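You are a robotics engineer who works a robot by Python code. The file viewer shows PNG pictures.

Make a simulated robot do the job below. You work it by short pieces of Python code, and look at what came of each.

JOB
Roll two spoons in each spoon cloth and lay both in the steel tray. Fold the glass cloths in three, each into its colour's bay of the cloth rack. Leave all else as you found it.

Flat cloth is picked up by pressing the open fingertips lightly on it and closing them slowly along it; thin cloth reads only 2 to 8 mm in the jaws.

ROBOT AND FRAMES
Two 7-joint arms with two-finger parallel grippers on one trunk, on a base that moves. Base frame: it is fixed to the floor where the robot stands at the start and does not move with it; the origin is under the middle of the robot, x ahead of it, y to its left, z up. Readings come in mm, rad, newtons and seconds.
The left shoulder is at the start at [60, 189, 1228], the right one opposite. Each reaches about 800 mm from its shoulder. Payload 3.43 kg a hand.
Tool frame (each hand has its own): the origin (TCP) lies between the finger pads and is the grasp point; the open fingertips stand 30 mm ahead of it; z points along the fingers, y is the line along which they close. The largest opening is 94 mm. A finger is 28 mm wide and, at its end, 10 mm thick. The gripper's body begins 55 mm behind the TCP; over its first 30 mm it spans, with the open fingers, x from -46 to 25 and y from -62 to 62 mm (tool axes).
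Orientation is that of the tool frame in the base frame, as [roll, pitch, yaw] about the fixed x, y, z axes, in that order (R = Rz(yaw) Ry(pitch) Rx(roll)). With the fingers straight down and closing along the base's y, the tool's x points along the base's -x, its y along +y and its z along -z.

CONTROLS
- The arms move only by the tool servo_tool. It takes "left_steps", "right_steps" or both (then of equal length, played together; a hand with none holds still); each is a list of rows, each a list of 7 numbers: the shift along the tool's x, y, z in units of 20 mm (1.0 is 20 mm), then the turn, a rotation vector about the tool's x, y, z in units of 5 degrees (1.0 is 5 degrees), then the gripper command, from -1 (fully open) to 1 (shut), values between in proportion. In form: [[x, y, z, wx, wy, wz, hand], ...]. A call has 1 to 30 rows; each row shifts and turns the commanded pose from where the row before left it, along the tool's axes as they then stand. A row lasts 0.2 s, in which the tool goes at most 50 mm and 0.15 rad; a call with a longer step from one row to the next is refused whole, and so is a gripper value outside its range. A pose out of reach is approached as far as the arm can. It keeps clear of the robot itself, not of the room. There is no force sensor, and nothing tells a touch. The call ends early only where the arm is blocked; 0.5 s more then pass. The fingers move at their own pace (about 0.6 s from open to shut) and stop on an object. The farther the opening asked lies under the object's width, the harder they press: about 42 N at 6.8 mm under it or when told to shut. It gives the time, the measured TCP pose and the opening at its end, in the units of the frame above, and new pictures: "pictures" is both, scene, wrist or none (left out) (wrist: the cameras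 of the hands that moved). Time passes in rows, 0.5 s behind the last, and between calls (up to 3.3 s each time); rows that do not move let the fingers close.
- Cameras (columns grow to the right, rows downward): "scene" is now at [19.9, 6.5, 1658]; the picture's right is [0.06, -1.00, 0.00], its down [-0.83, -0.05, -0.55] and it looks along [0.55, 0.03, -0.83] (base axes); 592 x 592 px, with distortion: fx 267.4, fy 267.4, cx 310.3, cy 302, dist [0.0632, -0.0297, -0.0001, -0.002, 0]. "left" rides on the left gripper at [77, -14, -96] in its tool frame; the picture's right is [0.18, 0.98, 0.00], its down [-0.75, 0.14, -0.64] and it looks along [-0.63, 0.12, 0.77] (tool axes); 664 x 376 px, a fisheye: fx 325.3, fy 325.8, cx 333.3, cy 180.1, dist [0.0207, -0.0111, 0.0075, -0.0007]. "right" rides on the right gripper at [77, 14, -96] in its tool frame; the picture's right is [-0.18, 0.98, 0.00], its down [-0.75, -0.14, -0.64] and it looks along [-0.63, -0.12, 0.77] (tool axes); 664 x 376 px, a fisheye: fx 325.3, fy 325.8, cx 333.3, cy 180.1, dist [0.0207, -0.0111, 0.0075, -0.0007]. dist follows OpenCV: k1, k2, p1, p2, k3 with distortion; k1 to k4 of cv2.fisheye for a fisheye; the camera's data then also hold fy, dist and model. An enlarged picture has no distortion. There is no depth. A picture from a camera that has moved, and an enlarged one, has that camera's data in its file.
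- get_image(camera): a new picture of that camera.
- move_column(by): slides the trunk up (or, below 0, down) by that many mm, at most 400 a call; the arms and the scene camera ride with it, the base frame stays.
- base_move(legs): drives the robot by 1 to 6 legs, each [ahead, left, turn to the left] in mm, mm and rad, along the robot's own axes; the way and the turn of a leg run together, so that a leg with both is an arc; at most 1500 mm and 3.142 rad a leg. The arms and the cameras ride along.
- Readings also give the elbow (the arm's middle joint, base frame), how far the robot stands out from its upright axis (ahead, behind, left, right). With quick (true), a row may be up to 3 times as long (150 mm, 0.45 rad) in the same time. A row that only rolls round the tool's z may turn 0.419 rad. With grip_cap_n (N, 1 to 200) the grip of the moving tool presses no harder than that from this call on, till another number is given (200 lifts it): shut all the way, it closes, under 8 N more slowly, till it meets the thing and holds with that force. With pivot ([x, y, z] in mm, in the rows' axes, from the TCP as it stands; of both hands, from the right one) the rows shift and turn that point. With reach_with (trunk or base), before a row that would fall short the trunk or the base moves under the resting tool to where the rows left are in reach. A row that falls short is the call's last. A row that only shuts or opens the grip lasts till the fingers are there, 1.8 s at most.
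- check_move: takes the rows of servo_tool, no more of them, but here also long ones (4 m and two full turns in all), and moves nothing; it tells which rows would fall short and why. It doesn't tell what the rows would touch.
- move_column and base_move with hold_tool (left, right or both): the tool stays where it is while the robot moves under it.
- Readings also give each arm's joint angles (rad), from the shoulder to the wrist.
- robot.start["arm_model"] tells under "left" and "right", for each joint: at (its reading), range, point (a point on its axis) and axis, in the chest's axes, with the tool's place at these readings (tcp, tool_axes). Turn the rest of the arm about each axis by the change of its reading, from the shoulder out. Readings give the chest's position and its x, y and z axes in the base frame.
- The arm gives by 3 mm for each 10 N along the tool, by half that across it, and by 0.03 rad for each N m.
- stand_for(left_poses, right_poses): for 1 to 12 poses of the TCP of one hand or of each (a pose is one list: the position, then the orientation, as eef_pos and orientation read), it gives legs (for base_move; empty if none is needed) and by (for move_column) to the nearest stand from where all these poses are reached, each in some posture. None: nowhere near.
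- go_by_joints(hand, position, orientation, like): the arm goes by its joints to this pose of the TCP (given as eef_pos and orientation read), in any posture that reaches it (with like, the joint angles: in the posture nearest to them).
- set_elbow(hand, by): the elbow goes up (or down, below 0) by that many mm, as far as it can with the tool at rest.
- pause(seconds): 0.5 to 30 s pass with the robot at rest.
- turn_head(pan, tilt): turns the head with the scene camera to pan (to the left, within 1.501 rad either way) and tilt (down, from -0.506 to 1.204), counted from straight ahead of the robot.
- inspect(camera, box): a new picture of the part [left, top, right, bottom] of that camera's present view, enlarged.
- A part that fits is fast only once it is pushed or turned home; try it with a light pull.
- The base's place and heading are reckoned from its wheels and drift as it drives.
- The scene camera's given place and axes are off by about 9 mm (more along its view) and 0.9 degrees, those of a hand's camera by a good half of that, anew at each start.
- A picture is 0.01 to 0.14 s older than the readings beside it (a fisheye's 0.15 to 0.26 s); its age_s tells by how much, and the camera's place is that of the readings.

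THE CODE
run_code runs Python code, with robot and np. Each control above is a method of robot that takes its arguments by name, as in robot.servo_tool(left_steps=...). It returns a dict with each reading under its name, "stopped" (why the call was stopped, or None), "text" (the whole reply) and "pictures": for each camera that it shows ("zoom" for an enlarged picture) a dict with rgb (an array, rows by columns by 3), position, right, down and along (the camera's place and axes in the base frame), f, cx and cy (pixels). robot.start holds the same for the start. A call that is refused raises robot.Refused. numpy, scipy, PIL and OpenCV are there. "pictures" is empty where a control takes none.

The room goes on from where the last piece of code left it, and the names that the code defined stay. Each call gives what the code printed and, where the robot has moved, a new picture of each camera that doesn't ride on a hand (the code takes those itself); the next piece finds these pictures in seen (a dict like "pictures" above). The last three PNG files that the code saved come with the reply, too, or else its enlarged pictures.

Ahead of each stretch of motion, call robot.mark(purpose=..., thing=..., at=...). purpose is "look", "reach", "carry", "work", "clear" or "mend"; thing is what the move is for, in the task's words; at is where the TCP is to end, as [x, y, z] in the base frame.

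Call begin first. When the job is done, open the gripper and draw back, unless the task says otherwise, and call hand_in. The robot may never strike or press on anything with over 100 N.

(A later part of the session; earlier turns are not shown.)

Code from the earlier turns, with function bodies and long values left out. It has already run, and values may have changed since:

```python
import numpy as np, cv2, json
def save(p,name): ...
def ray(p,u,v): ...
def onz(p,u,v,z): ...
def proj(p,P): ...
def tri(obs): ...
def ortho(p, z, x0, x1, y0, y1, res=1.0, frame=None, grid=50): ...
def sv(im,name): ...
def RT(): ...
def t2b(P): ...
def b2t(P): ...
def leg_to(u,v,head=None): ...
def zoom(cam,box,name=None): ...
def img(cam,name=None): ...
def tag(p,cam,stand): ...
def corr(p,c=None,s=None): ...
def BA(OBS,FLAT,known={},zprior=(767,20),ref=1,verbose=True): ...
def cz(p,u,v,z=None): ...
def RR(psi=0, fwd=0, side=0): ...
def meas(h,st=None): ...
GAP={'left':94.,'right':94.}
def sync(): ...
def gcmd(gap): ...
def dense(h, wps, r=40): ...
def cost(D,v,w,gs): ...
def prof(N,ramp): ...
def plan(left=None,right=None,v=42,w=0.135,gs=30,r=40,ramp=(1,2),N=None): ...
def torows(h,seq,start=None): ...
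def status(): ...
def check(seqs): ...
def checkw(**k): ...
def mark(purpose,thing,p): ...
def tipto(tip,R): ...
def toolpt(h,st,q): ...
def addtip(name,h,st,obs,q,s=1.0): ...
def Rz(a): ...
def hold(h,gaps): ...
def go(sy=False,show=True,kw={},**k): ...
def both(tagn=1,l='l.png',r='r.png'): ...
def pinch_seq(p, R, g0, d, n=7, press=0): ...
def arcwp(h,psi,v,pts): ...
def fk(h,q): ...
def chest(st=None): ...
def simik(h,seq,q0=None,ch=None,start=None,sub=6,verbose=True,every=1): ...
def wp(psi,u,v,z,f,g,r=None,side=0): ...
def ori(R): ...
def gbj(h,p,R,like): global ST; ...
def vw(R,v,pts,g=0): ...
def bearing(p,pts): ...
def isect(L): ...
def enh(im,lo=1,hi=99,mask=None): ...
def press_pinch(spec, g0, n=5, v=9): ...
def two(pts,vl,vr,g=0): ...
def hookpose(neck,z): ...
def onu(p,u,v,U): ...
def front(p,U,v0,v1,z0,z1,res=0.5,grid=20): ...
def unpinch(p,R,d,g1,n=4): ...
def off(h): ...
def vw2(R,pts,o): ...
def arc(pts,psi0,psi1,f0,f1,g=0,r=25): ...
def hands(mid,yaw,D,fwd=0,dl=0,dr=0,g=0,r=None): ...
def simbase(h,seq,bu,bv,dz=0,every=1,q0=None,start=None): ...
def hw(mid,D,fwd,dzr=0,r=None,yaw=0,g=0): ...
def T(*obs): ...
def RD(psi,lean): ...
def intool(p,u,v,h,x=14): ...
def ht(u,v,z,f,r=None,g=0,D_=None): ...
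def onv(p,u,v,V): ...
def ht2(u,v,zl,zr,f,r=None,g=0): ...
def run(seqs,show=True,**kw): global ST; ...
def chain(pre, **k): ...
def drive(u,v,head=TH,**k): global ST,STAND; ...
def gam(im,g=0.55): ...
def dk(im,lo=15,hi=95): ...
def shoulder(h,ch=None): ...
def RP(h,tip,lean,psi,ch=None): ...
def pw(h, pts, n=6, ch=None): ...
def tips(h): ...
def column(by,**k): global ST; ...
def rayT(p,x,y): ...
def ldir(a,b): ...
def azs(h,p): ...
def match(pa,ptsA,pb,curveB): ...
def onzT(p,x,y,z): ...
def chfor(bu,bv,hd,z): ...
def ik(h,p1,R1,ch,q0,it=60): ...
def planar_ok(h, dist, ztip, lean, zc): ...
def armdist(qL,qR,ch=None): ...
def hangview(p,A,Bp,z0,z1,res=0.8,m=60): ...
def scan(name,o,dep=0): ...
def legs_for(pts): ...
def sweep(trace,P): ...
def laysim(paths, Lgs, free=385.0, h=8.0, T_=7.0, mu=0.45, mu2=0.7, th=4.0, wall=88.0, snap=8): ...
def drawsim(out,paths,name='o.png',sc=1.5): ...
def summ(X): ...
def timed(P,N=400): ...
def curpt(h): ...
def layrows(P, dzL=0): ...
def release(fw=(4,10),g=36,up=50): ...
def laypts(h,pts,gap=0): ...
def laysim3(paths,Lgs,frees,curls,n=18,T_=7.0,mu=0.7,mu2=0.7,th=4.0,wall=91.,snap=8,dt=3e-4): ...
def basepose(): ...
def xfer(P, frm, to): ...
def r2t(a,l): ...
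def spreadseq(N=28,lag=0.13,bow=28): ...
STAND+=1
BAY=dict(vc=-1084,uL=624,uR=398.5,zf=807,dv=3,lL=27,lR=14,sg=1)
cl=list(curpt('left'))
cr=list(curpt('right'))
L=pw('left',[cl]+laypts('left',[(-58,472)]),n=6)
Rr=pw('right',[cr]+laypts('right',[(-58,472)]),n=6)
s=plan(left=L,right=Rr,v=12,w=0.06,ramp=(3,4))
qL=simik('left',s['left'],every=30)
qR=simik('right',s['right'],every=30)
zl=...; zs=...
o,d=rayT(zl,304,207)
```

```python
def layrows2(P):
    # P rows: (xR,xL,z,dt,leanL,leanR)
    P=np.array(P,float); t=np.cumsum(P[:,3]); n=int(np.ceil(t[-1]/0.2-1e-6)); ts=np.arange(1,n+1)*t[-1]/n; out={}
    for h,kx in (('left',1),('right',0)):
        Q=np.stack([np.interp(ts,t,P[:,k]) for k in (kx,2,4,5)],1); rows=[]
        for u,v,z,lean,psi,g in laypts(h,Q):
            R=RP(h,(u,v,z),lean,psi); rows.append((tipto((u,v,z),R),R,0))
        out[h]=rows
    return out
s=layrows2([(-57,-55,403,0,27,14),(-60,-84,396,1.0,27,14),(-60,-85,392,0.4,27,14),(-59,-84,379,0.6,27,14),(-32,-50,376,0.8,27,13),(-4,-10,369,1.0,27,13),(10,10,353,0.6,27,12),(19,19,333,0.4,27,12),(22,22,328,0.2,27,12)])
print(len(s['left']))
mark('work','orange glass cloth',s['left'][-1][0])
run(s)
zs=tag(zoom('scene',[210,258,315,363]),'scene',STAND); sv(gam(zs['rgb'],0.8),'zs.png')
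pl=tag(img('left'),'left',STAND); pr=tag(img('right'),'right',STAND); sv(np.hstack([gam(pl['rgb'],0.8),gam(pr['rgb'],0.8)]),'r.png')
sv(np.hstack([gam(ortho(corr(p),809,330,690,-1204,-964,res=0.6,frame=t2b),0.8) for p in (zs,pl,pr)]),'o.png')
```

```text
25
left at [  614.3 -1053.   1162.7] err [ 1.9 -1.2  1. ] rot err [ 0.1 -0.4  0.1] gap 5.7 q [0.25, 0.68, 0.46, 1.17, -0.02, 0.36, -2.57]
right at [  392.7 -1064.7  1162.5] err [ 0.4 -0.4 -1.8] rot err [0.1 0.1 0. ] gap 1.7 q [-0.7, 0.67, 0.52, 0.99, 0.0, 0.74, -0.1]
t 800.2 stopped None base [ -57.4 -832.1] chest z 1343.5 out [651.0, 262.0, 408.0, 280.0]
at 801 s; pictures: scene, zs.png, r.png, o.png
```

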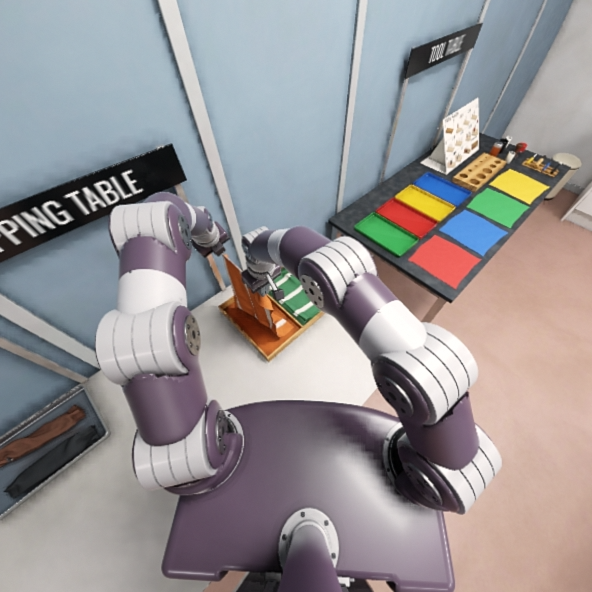

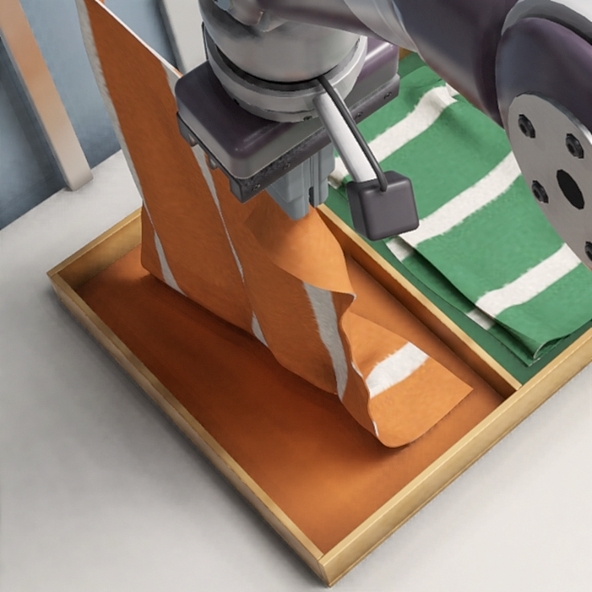

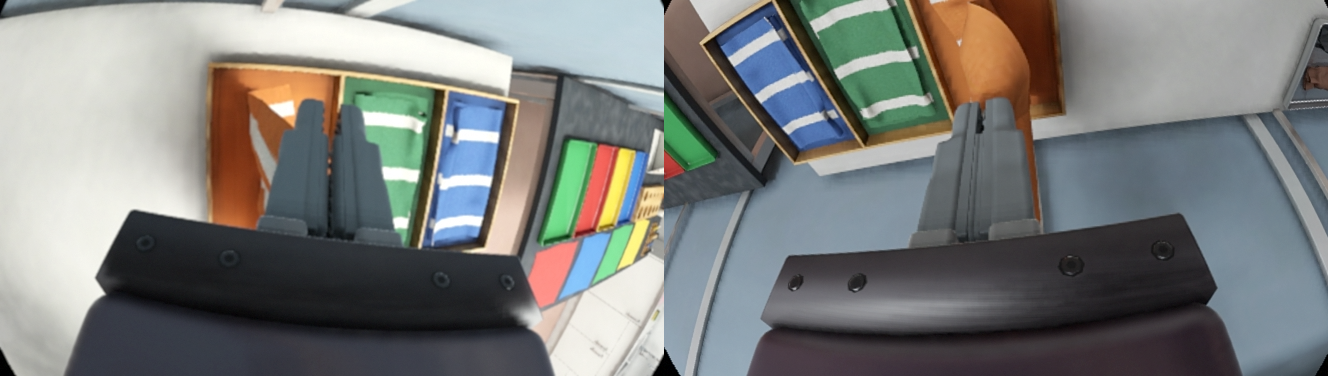

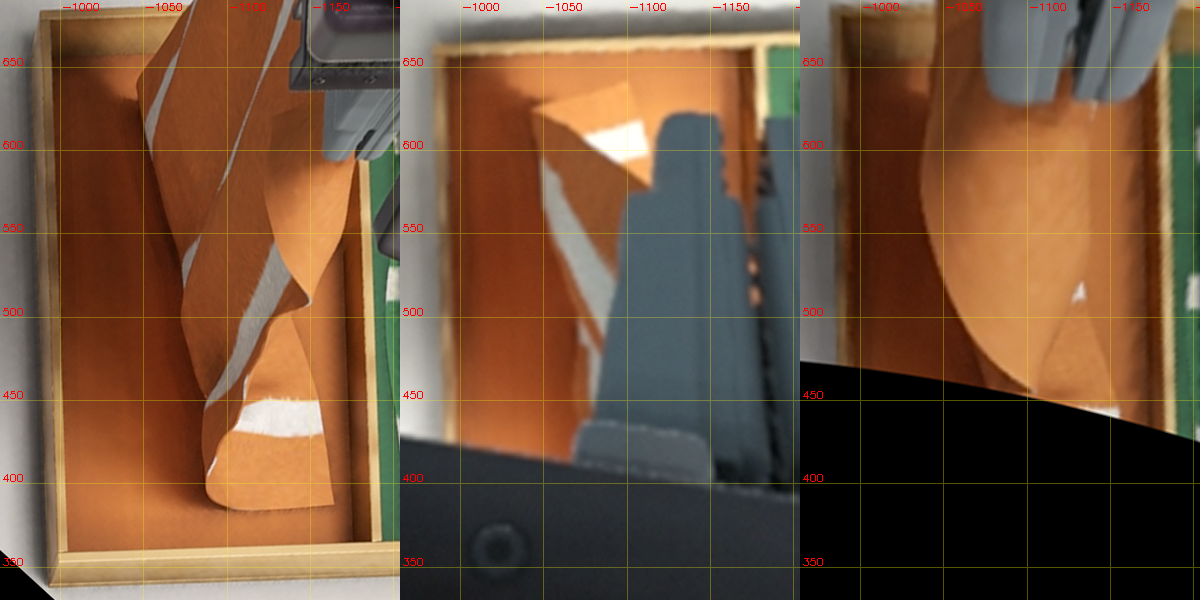

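```python
def layrows3(P):
    # P rows: (xR,xL,zR,zL,dt,leanL,leanR)
    P=np.array(P,float); t=np.cumsum(P[:,4]); n=int(np.ceil(t[-1]/0.2-1e-6)); ts=np.arange(1,n+1)*t[-1]/n; out={}
    for h,kx,kz in (('left',1,3),('right',0,2)):
        Q=np.stack([np.interp(ts,t,P[:,k]) for k in (kx,kz,5,6)],1); rows=[]
        for u,v,z,lean,psi,g in laypts(h,Q):
            R=RP(h,(u,v,z),lean,psi); rows.append((tipto((u,v,z),R),R,0))
        out[h]=rows
    return out
s=layrows3([(22,22,328,328,0,27,12),(21,21,332,332,0.2,27,12),(0,0,378,375,0.6,27,13),(-25,-35,398,392,0.6,28,14),(-58,-85,400,393,1.0,29,14),(-64,-96,400,393,0.4,30,14),(-66,-100,400,393,0.4,30,14)])
qL=simik('left',s['left'],every=30)
mark('mend','orange glass cloth',s['left'][-1][0])
run(s)
ST=robot.pause(seconds=1.0)
zs=tag(zoom('scene',[232,265,312,345]),'scene',STAND); sv(gam(zs['rgb'],0.8),'zs.png')
zl=tag(zoom('left',[150,30,370,250]),'left',STAND); sv(gam(zl['rgb'],0.8),'zl.png')
```

```text
l 0 [612.0, -1053.0, 1166.0] [0.25, 0.67, 0.46, 1.17, -0.0, 0.37, -2.59] 
l 15 [613.0, -1171.0, 1226.0] [0.09, 0.89, 0.24, 0.85, -0.0, 0.63, -2.43] 
left at [  614.5 -1174.3  1226.3] err [ 1.8 -3.1  0.3] rot err [ 0.3 -0.3  0.2] gap 5.5 q [0.09, 0.89, 0.24, 0.85, -0.02, 0.64, -2.41]
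right at [  392.5 -1152.3  1234. ] err [ 1.  -1.1 -2.1] rot err [-0.1 -0.2  0.2] gap 1.7 q [-0.55, 0.62, 0.44, 0.96, -0.0, 0.88, -0.25]
t 804.2 stopped None base [ -57.3 -832.2] chest z 1343.5 out [739.0, 262.0, 333.0, 278.0]
at 806 s; pictures: scene, zs.png, zl.png
```

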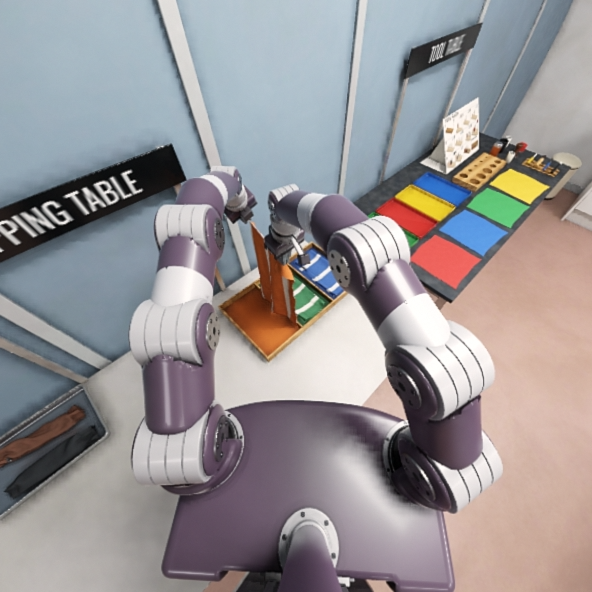

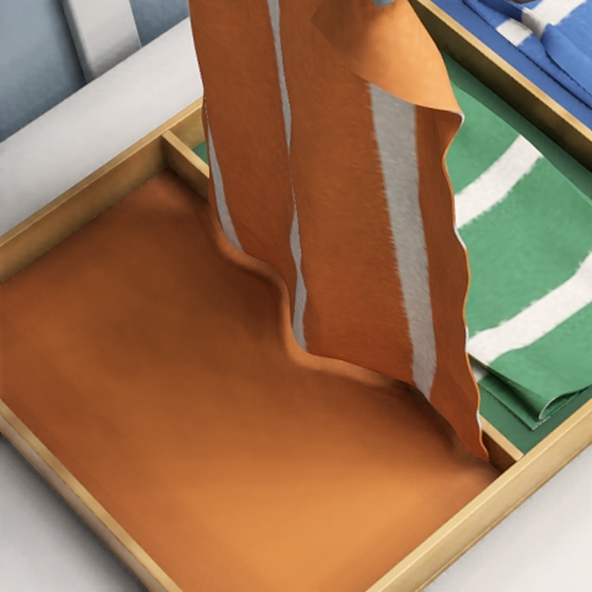

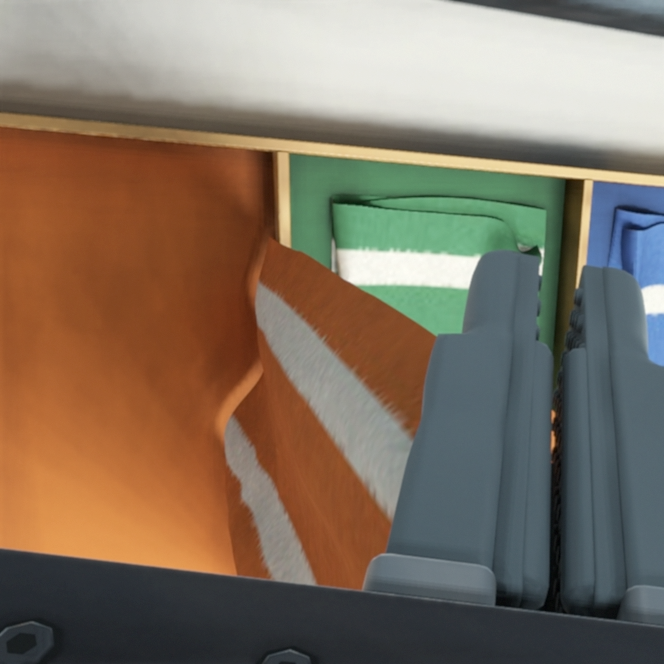

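```python
print('s1',T((zs,222,228),(zl,259,283)),T((zs,242,252),(zl,256,320)))
print('s2',T((zs,292,330),(zl,232,418)),T((zs,307,353),(zl,224,445)))
for z in (815,825):
    print(z,[(int(X[0]),int(X[1]-BAY['vc'])) for X in (onzT(zs,x,y,z) for x,y in ((222,228),(242,252),(275,268),(292,330),(307,353),(360,365),(414,386),(430,402),(489,461)))])
o,d=rayT(zl,272,239); print('D',[np.round(o+d*(z-o[2])/d[2]) for z in (815,825)])
```

```text
s1 (array([  588.8, -1156.4,   828.9]), [1.6, 1.6]) (array([  567.6, -1154.8,   828.5]), [1.6, 1.6])
s2 (array([  507.6, -1142.7,   825.6]), [0.2, 0.2]) (array([  490.4, -1138.9,   824.9]), [0.6, 0.6])
815 [(598, -75), (576, -73), (554, -81), (513, -61), (495, -58), (468, -75), (437, -89), (423, -89), (372, -89)]
825 [(591, -72), (570, -70), (548, -77), (508, -58), (490, -55), (463, -72), (432, -86), (418, -86), (368, -86)]
D [array([  612., -1166.,   815.]), array([  613., -1165.,   825.])]
at 806 s; pictures: none, as the robot has not moved
```

```python
s=layrows3([(-66,-100,400,393,0,30,14),(-66,-100,396,389,0.2,30,14),(-66,-100,378,370,0.6,30,14),(-40,-71,375,368,0.8,29,13),(-12,-34,368,362,1.0,28,13),(4,-6,353,349,0.6,27,12),(15,14,332,330,0.4,27,12),(18,18,327,325,0.2,27,12)])
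mark('work','orange glass cloth',s['left'][-1][0])
run(s)
zs=tag(zoom('scene',[210,258,315,363]),'scene',STAND); sv(gam(zs['rgb'],0.8),'zs.png')
pl=tag(img('left'),'left',STAND); pr=tag(img('right'),'right',STAND); sv(np.hstack([gam(pl['rgb'],0.8),gam(pr['rgb'],0.8)]),'r.png')
sv(np.hstack([gam(ortho(corr(p),809,330,690,-1204,-964,res=0.6,frame=t2b),0.8) for p in (zs,pl,pr)]),'o.png')
```

```text
left at [  616.8 -1059.   1158.8] err [ 4.3 -3.2  0.1] rot err [-0.1 -0.2 -0.2] gap 5.7 q [0.24, 0.7, 0.46, 1.15, -0.0, 0.36, -2.58]
right at [  393.6 -1068.   1162.8] err [ 1.3  0.4 -0.5] rot err [-0.1 -0.2 -0.1] gap 1.7 q [-0.7, 0.68, 0.52, 1.0, -0.0, 0.73, -0.1]
t 809.9 stopped None base [ -57.3 -832.2] chest z 1342.9 out [655.0, 262.0, 406.0, 279.0]
at 810 s; pictures: scene, zs.png, r.png, o.png
```

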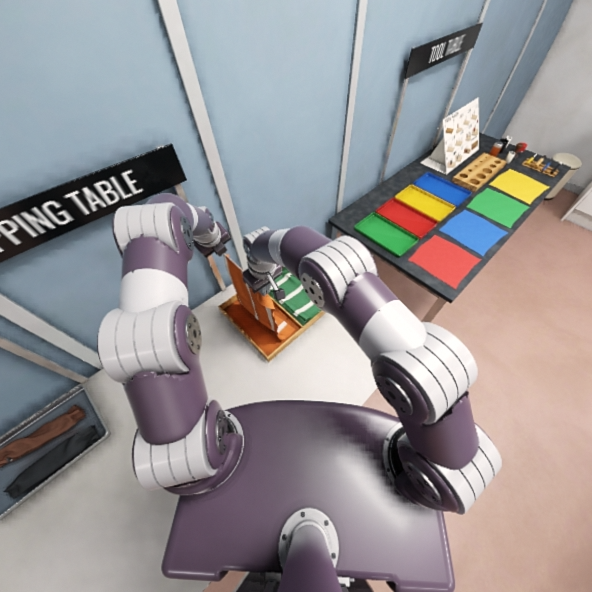

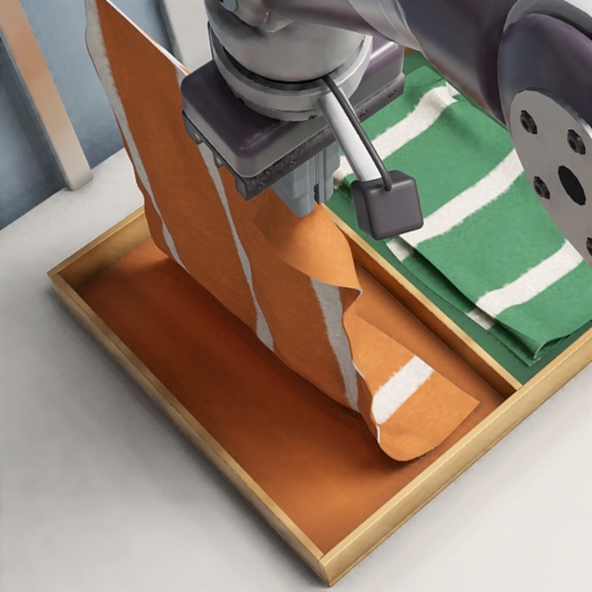

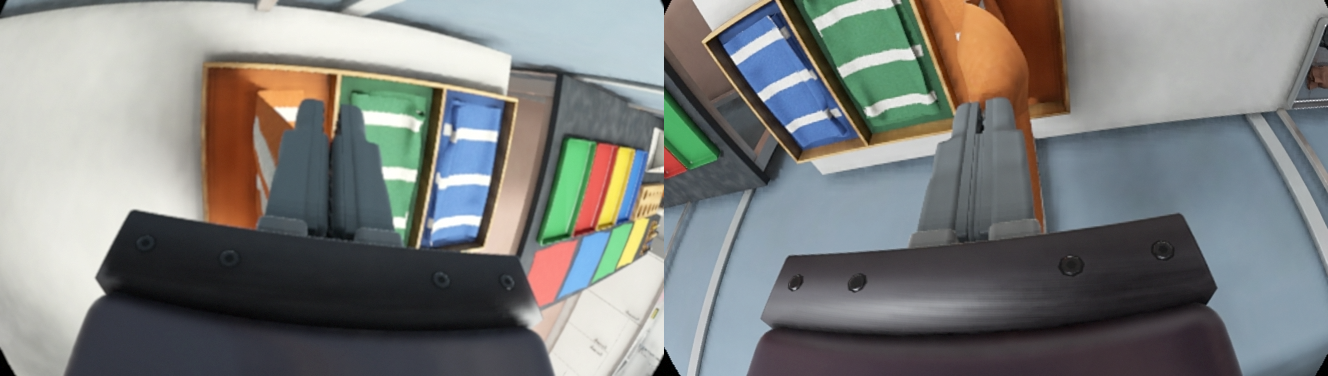

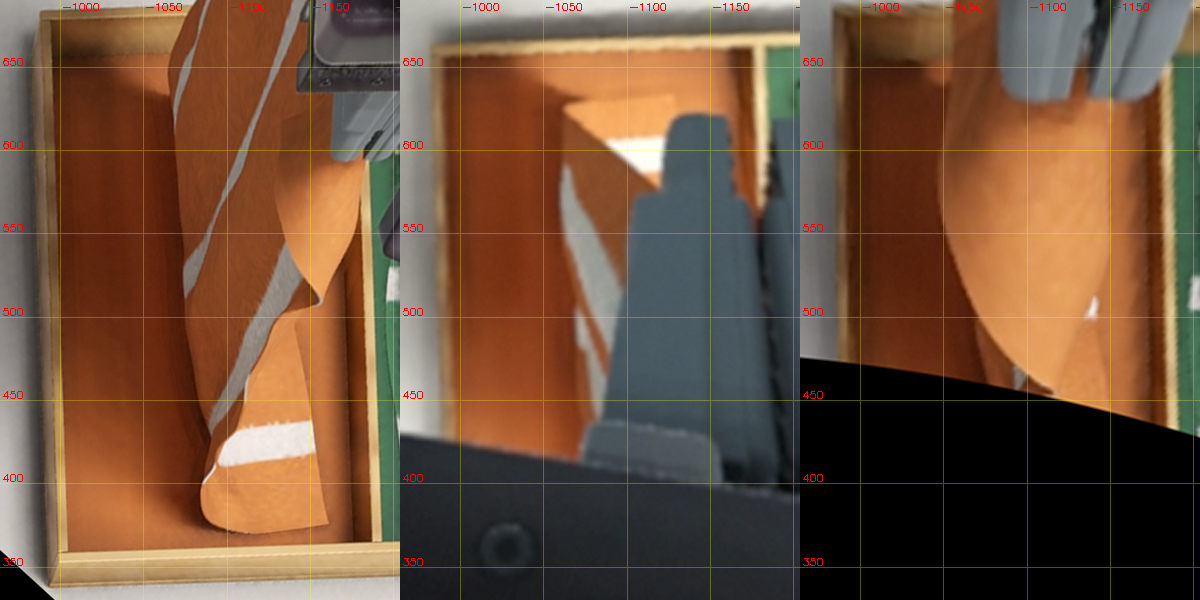

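```python
s=layrows3([(18,18,327,325,0,27,12),(22,22,323,322,0.2,27,12),(64,70,277,286,0.8,24,10),(60,66,263,272,0.4,24,10),(-69,-70,139,142,2.0,30,12),(-75,-76,131,134,0.4,30,12)])
qL=simik('left',s['left'],every=6); qR=simik('right',s['right'],verbose=False); print(armdist(qL,qR).min())
mark('work','orange glass cloth',s['left'][-1][0])
run(s)
zs=tag(zoom('scene',[210,258,315,363]),'scene',STAND); sv(gam(zs['rgb'],0.8),'zs.png')
pl=tag(img('left'),'left',STAND); pr=tag(img('right'),'right',STAND); sv(np.hstack([gam(pl['rgb'],0.8),gam(pr['rgb'],0.8)]),'r.png')
sv(np.hstack([gam(ortho(corr(p),812,330,690,-1204,-964,res=0.6,frame=t2b),0.8) for p in (zs,pl,pr)]),'o.png')
```

```text
l 0 [612.0, -1052.0, 1156.0] [0.25, 0.69, 0.47, 1.17, -0.0, 0.35, -2.59] 
l 6 [613.0, -1009.0, 1106.0] [0.32, 0.74, 0.52, 1.18, -0.0, 0.29, -2.65] 
l 12 [613.0, -1089.0, 1028.0] [0.2, 1.06, 0.45, 0.93, -0.0, 0.22, -2.53] 
l 18 [612.0, -1148.0, 967.0] [0.12, 1.43, 0.29, 0.63, -0.0, 0.27, -2.46] 
162.0
left at [  616.3 -1149.6   967.7] err [ 3.9 -2.   0.7] rot err [ 0.3 -0.2  0.2] gap 6.0 q [0.12, 1.44, 0.27, 0.62, -0.03, 0.29, -2.42]
right at [  394.3 -1160.7   966.9] err [ 1.8 -0.4 -0.4] rot err [ 0.4 -0.1  0.1] gap 1.7 q [-0.53, 1.26, 0.44, 0.67, 0.01, 0.56, -0.28]
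t 814.4 stopped None base [ -57.4 -832.1] chest z 1341.9 out [723.0, 262.0, 349.0, 277.0]
at 815 s; pictures: scene, zs.png, r.png, o.png
```

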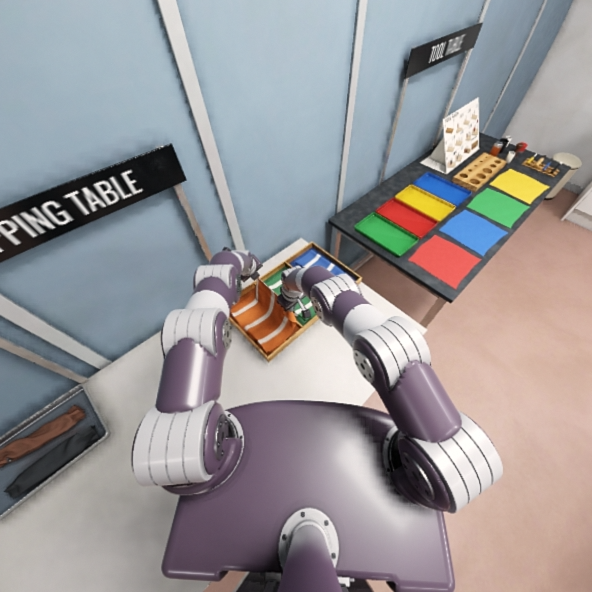

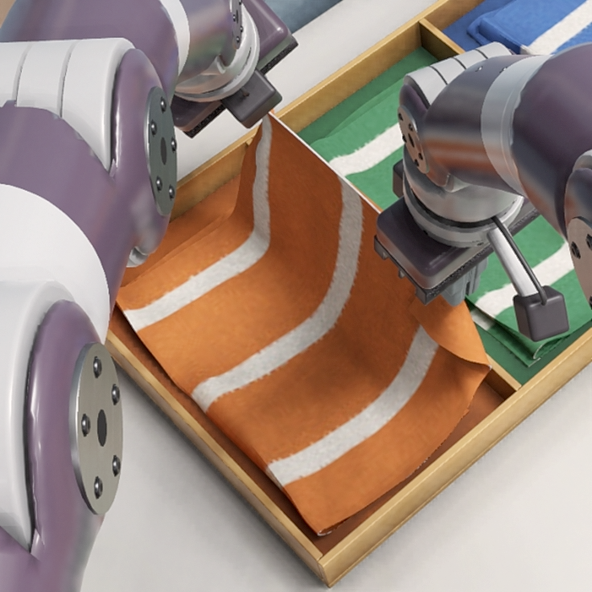

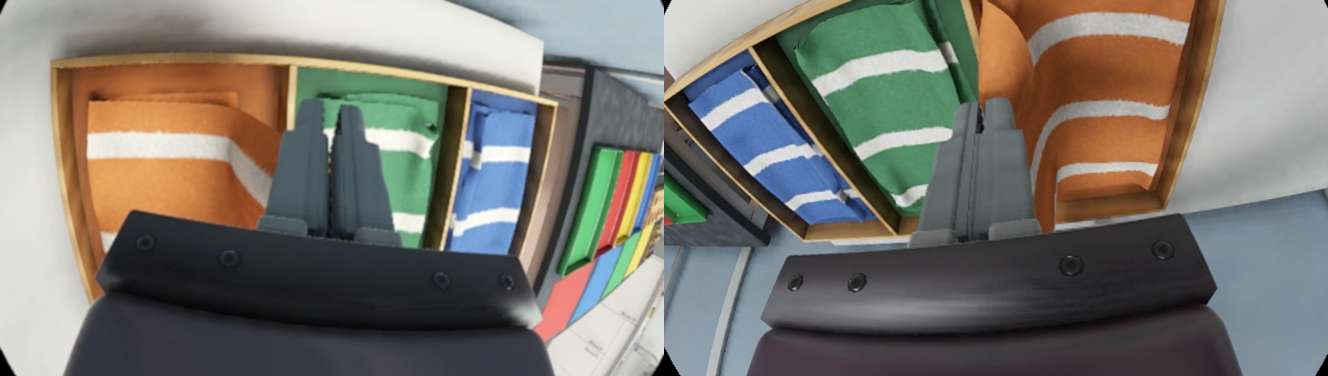

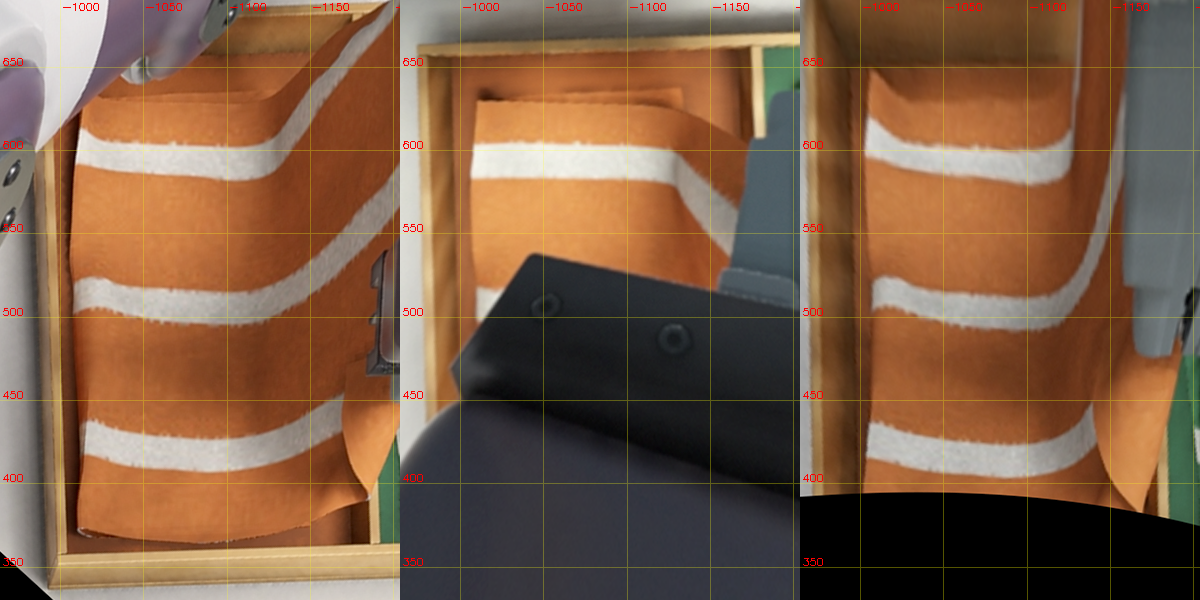

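```python
s=layrows3([(-75,-76,131,134,0,30,12),(-74,-75,127,130,0.2,30,12),(-68,-70,113,117,0.4,30,12),(8,8,58,58,1.4,26,11),(30,30,45,45,0.6,25,10),(33,33,43,43,0.2,25,10)])
mark('work','orange glass cloth',s['left'][-1][0])
run(s)
zs=tag(zoom('scene',[210,258,315,363]),'scene',STAND); sv(gam(zs['rgb'],0.8),'zs.png')
pl=tag(img('left'),'left',STAND); pr=tag(img('right'),'right',STAND); sv(np.hstack([gam(pl['rgb'],0.8),gam(pr['rgb'],0.8)]),'r.png')
z2=tag(zoom('scene',[248,322,292,366]),'scene',STAND); sv(gam(z2['rgb'],0.8),'z2.png')
```

```text
left at [  615.5 -1044.8   876.4] err [ 2.4 -3.4 -0.8] rot err [-0.1 -0.3 -0.1] gap 5.7 q [0.26, 1.56, 0.33, 0.63, -0.02, 0.18, -2.58]
right at [  394.2 -1054.2   878.2] err [ 0.9 -0.6 -1.3] rot err [0.1 0.1 0.1] gap 1.7 q [-0.73, 1.6, 0.3, 0.49, 0.0, 0.57, -0.08]
t 818.1 stopped None base [ -57.3 -832.2] chest z 1343.6 out [645.0, 262.0, 417.0, 279.0]
at 819 s; pictures: scene, zs.png, r.png, z2.png
```

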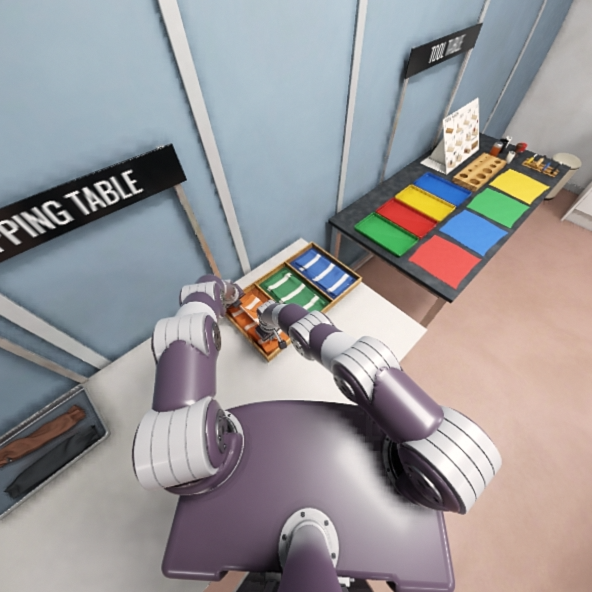

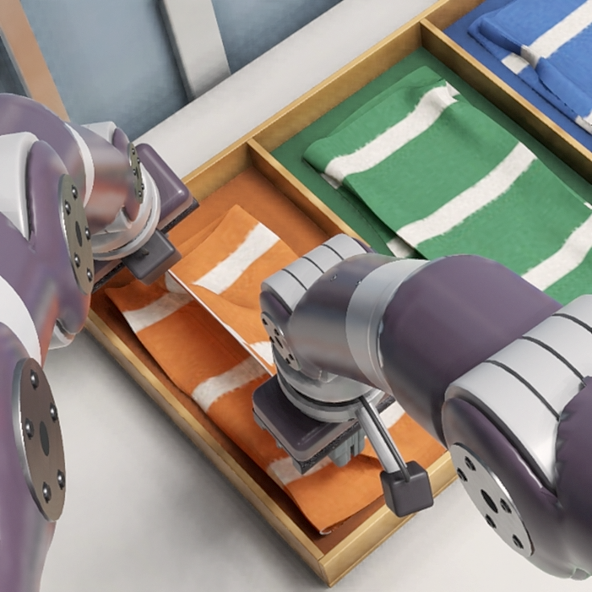

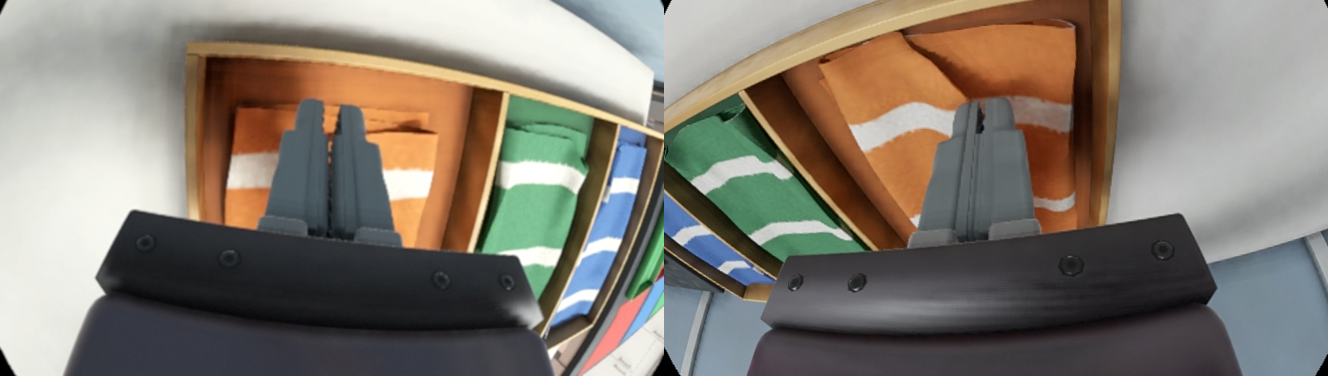

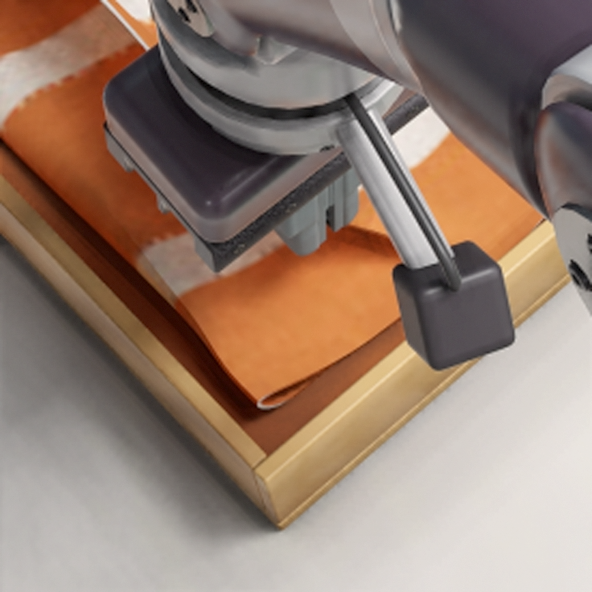

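```python
zr=tag(zoom('right',[180,0,430,250]),'right',STAND); sv(gam(zr['rgb'],0.8),'zr.png')
z2=tag(zoom('scene',[258,328,286,356]),'scene',STAND); sv(gam(z2['rgb'],0.7),'z2.png')
sv(np.hstack([gam(ortho(corr(p),816,330,690,-1204,-964,res=0.6,frame=t2b),0.8) for p in (zs,pl,pr)]),'o.png')
print(tips('right'),b2t(corr(zr)['position']))
```

```text
[  398.5 -1054.    850. ] [  304.5 -1035.3   962.4]
at 819 s; pictures: zr.png, z2.png, o.png
```

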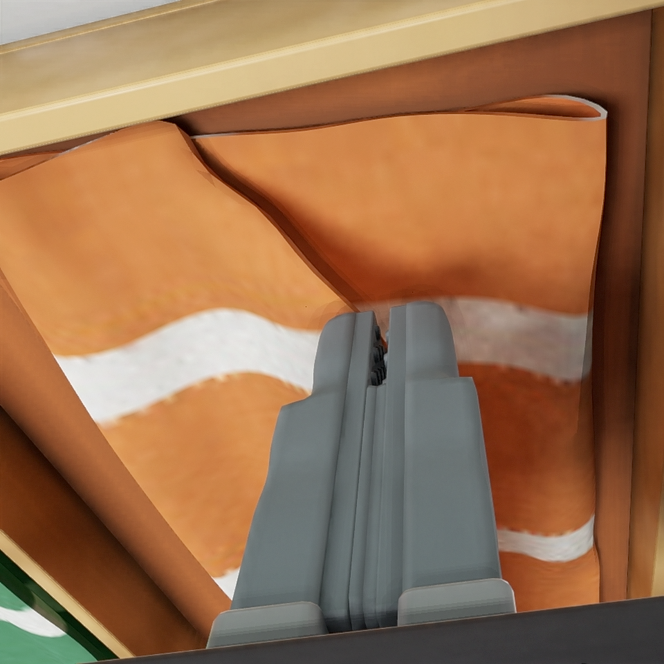

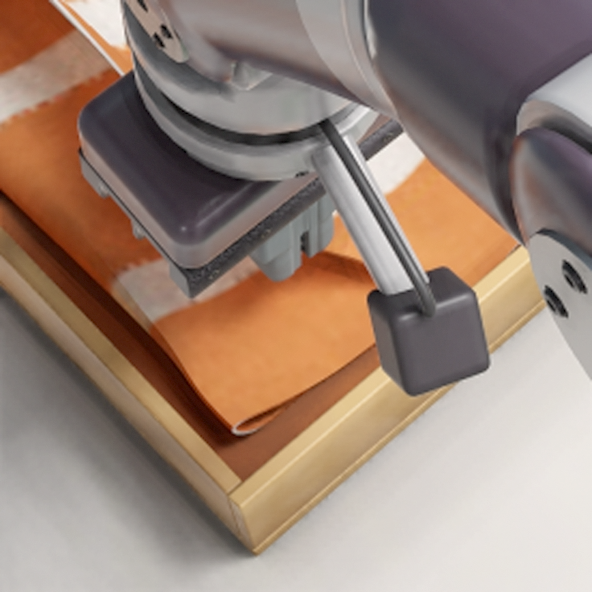

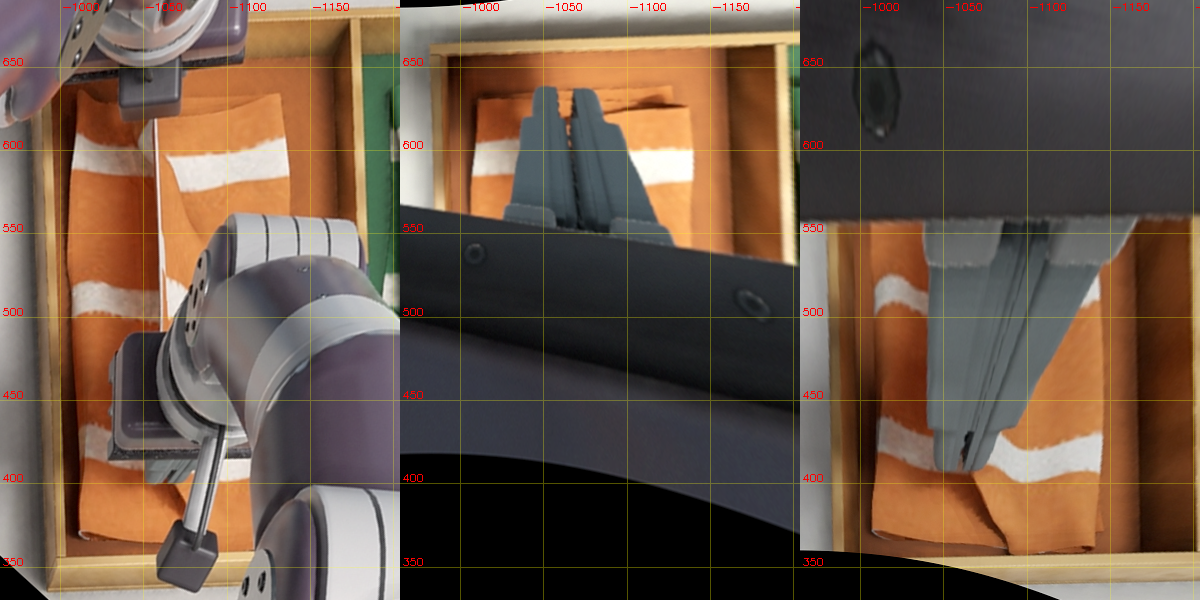

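```python
def rrows(h,P,lean,psi,g=0):
    P=np.array(P,float); t=np.cumsum(P[:,3]); n=int(np.ceil(t[-1]/0.2-1e-6)); ts=np.arange(1,n+1)*t[-1]/n; rows=[]
    dv=BAY['dv']*(1 if h=='left' else -1)
    for u,x,z in np.stack([np.interp(ts,t,P[:,k]) for k in range(3)],1):
        tp=(u,BAY['vc']+dv+x,BAY['zf']+z); R=RP(h,tp,lean,psi); rows.append((tipto(tp,R),R,g))
    return rows
s={'right':rrows('right',[(398.5,33,43,0),(401,30,41,0.2),(412,18,42,0.6),(427,1,35,0.6),(437,-10,22,0.6),(438,-11,19,0.2)],10,0)}
mark('mend','orange glass cloth',s['right'][-1][0])
run(s)
zr=tag(zoom('right',[180,0,460,280]),'right',STAND); sv(gam(zr['rgb'],0.8),'zr.png')
zs=tag(zoom('scene',[225,285,305,365]),'scene',STAND); sv(gam(zs['rgb'],0.8),'zs.png')
```

```text
STOPPED/SHORT: None oints allow a turn about the tool's z of: [2.967, -2.793]
trunk travel left (down, up): [-916.0, 74.0]
robot x, y, heading: [485.7, -489.4, -0.459]
stands out: [645.0, 262.0, 417.0, 279.0]
chest position: [493.5, -491.9, 1343.6]
chest axes: [[0.8952, -0.4457, -0.0025], [0.4457, 0.8952, -0.0015], [0.0029, 0.0002, 1.0]]
head pan, tilt: [0.063, 0.981]
left at [  615.4 -1044.8   876.3] err [0. 0. 0.] rot err [0. 0. 0.] gap 5.9 q [0.26, 1.56, 0.33, 0.63, -0.02, 0.18, -2.58]
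right at [  412.1 -1074.9   875.5] err [0. 0. 0.] rot err [0. 0. 0.] gap 1.7 q [-0.69, 1.85, 0.04, 0.33, 0.0, 0.74, -0.12]
t 820.5 stopped None base [ -57.3 -832.2] chest z 1343.6 out [645.0, 262.0, 417.0, 279.0]
at 820 s; pictures: scene, zr.png, zs.png
```

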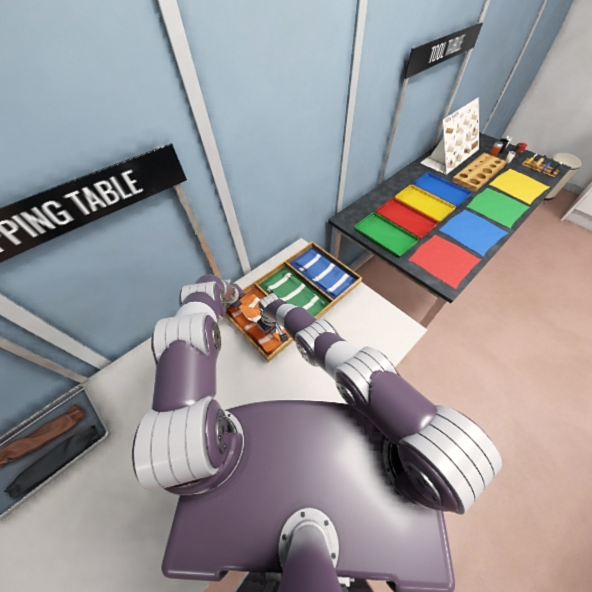

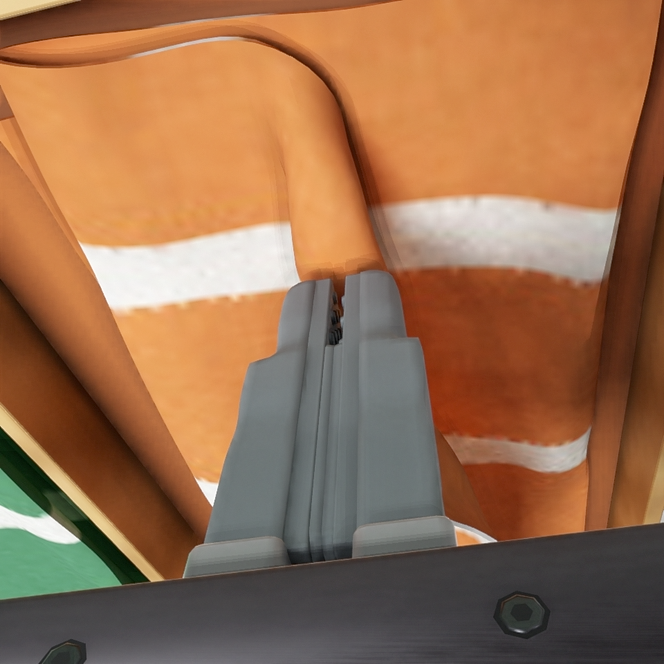

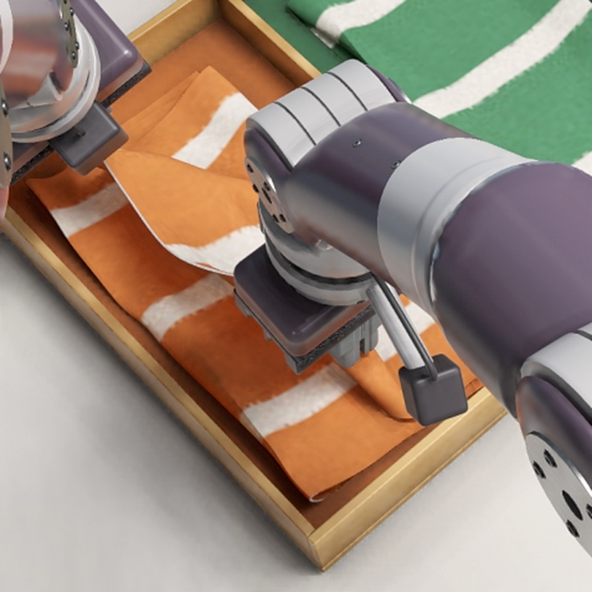

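```python
def rrows(h,P,psi,g=0):
    # P rows: (u,x,z,dt,lean)
    P=np.array(P,float); t=np.cumsum(P[:,3]); n=int(np.ceil(t[-1]/0.2-1e-6)); ts=np.arange(1,n+1)*t[-1]/n; rows=[]
    dv=BAY['dv']*(1 if h=='left' else -1)
    for u,x,z,lean in np.stack([np.interp(ts,t,P[:,k]) for k in (0,1,2,4)],1):
        tp=(u,BAY['vc']+dv+x,BAY['zf']+z); R=RP(h,tp,lean,psi); rows.append((tipto(tp,R),R,g))
    return rows
c0=curpt('right'); print(np.round(c0,1))
s={'right':rrows('right',[(c0[0],c0[1]-BAY['vc']+3,c0[2]-807,0,c0[3]),(421,7,37,0.4,18),(429,-1,33,0.4,24),(437,-10,24,0.4,28),(438,-11,22,0.2,28)],0)}
q=simik('right',s['right'],every=2); r=check(s)
if 'every row' in r['text']:
    run(s)
zr=tag(zoom('right',[180,0,460,280]),'right',STAND); sv(gam(zr['rgb'],0.8),'zr.png')
zs=tag(zoom('scene',[225,285,305,365]),'scene',STAND); sv(gam(zs['rgb'],0.8),'zs.png')
```

```text
[  417.3 -1075.4   846.     10.      0.2     0. ]
r 0 [412.0, -1077.0, 874.0] [-0.69, 1.7, 0.23, 0.39, -0.0, 0.57, -0.12] 
r 2 [414.0, -1083.0, 870.0] [-0.68, 1.6, 0.39, 0.44, -0.0, 0.34, -0.13] 
r 4 [420.0, -1091.0, 862.0] [-0.66, 1.62, 0.42, 0.42, -0.0, 0.23, -0.14] 
r 6 [424.0, -1096.0, 855.0] [-0.66, 1.67, 0.39, 0.39, -0.0, 0.21, -0.15] 
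7 rows: every row is in reach
left at [  615.4 -1044.7   876.2] err [-0.1  0.1 -0.1] rot err [0. 0. 0.] gap 5.9 q [0.26, 1.56, 0.33, 0.63, -0.02, 0.18, -2.58]
right at [  425.2 -1096.    856.9] err [ 1.1 -0.   1.4] rot err [ 0.1  0.1 -0.1] gap 1.4 q [-0.66, 1.66, 0.41, 0.38, -0.0, 0.2, -0.14]
t 822.8 stopped None base [ -57.3 -832.2] chest z 1343.6 out [645.0, 262.0, 417.0, 279.0]
at 823 s; pictures: scene, zr.png, zs.png
```

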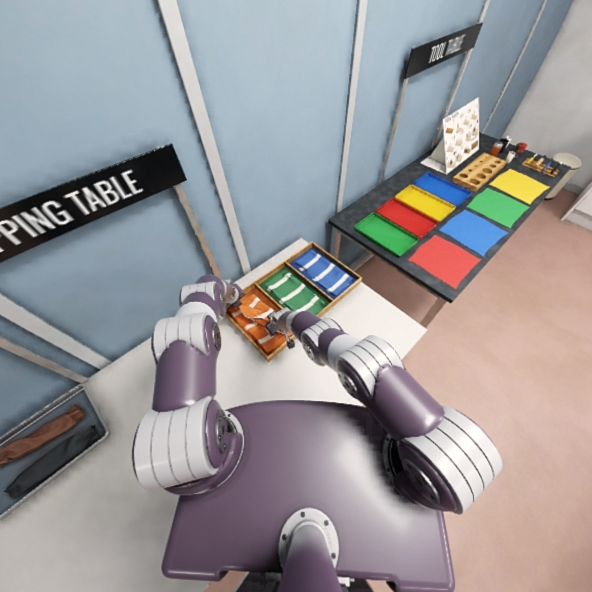

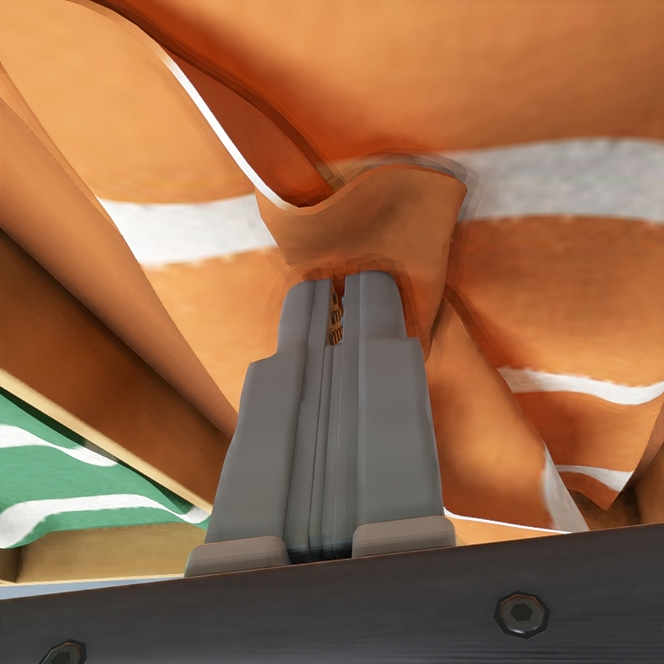

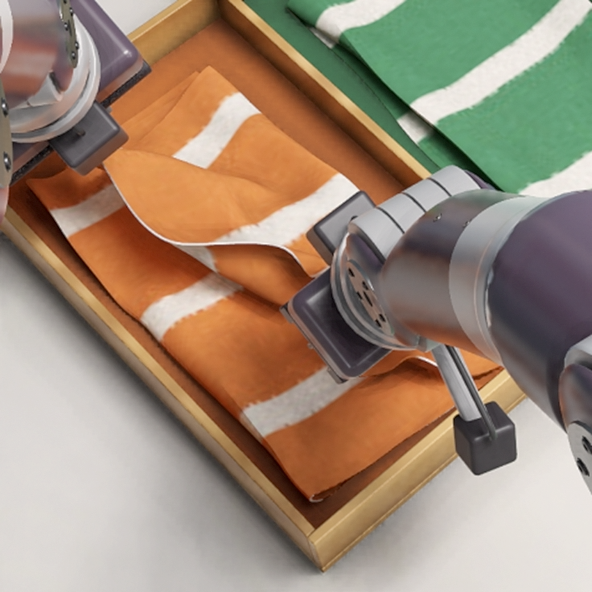

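```python
cL=curpt('left'); print(np.round(cL,1))
s={'right':rrows('right',[(438,-11,22,0,28),(437,-10,16,0.4,27),(420,12,15,0.8,22),(402,36,15,0.8,18),(400,39,15,0.2,18)],0),
   'left':rrows('left',[(cL[0],cL[1]-BAY['vc']-3,cL[2]-807,0,25),(625,35,38,0.6,25),(625,39,27,0.8,25),(625,41,19,0.6,25),(625,41,18,0.2,25)],180)}
print(len(s['left']),len(s['right'])); r=check(s)
mark('work','orange glass cloth',s['right'][-1][0])
if 'every row' in r['text']:
    run(s)
zr=tag(zoom('right',[180,0,460,280]),'right',STAND); sv(gam(zr['rgb'],0.8),'zr.png')
zs=tag(zoom('scene',[215,280,305,370]),'scene',STAND); sv(gam(zs['rgb'],0.8),'zs.png')
pl=tag(img('left'),'left',STAND); pr=tag(img('right'),'right',STAND)
sv(np.hstack([gam(ortho(corr(p),816,330,690,-1204,-964,res=0.6,frame=t2b),0.8) for p in (zs,pl,pr)]),'o.png')
```

```text
[  626.4 -1051.4   849.2    25.3  -180.2     0. ]
11 11
11 rows: every row is in reach
left at [  614.9 -1033.8   852.7] err [ 0.9 -0.2  0.5] rot err [ 0.1  0.3 -0.2] gap 5.8 q [0.28, 1.67, 0.28, 0.56, 0.01, 0.2, -2.63]
right at [  391.3 -1045.6   849.4] err [ 0.6  1.8 -1.1] rot err [-0.1 -0.2 -0.1] gap 1.4 q [-0.74, 1.58, 0.44, 0.48, -0.01, 0.32, -0.05]
t 825.4 stopped None base [ -57.3 -832.2] chest z 1343.7 out [636.0, 262.0, 424.0, 280.0]
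at 826 s; pictures: scene, zr.png, zs.png, o.png
```

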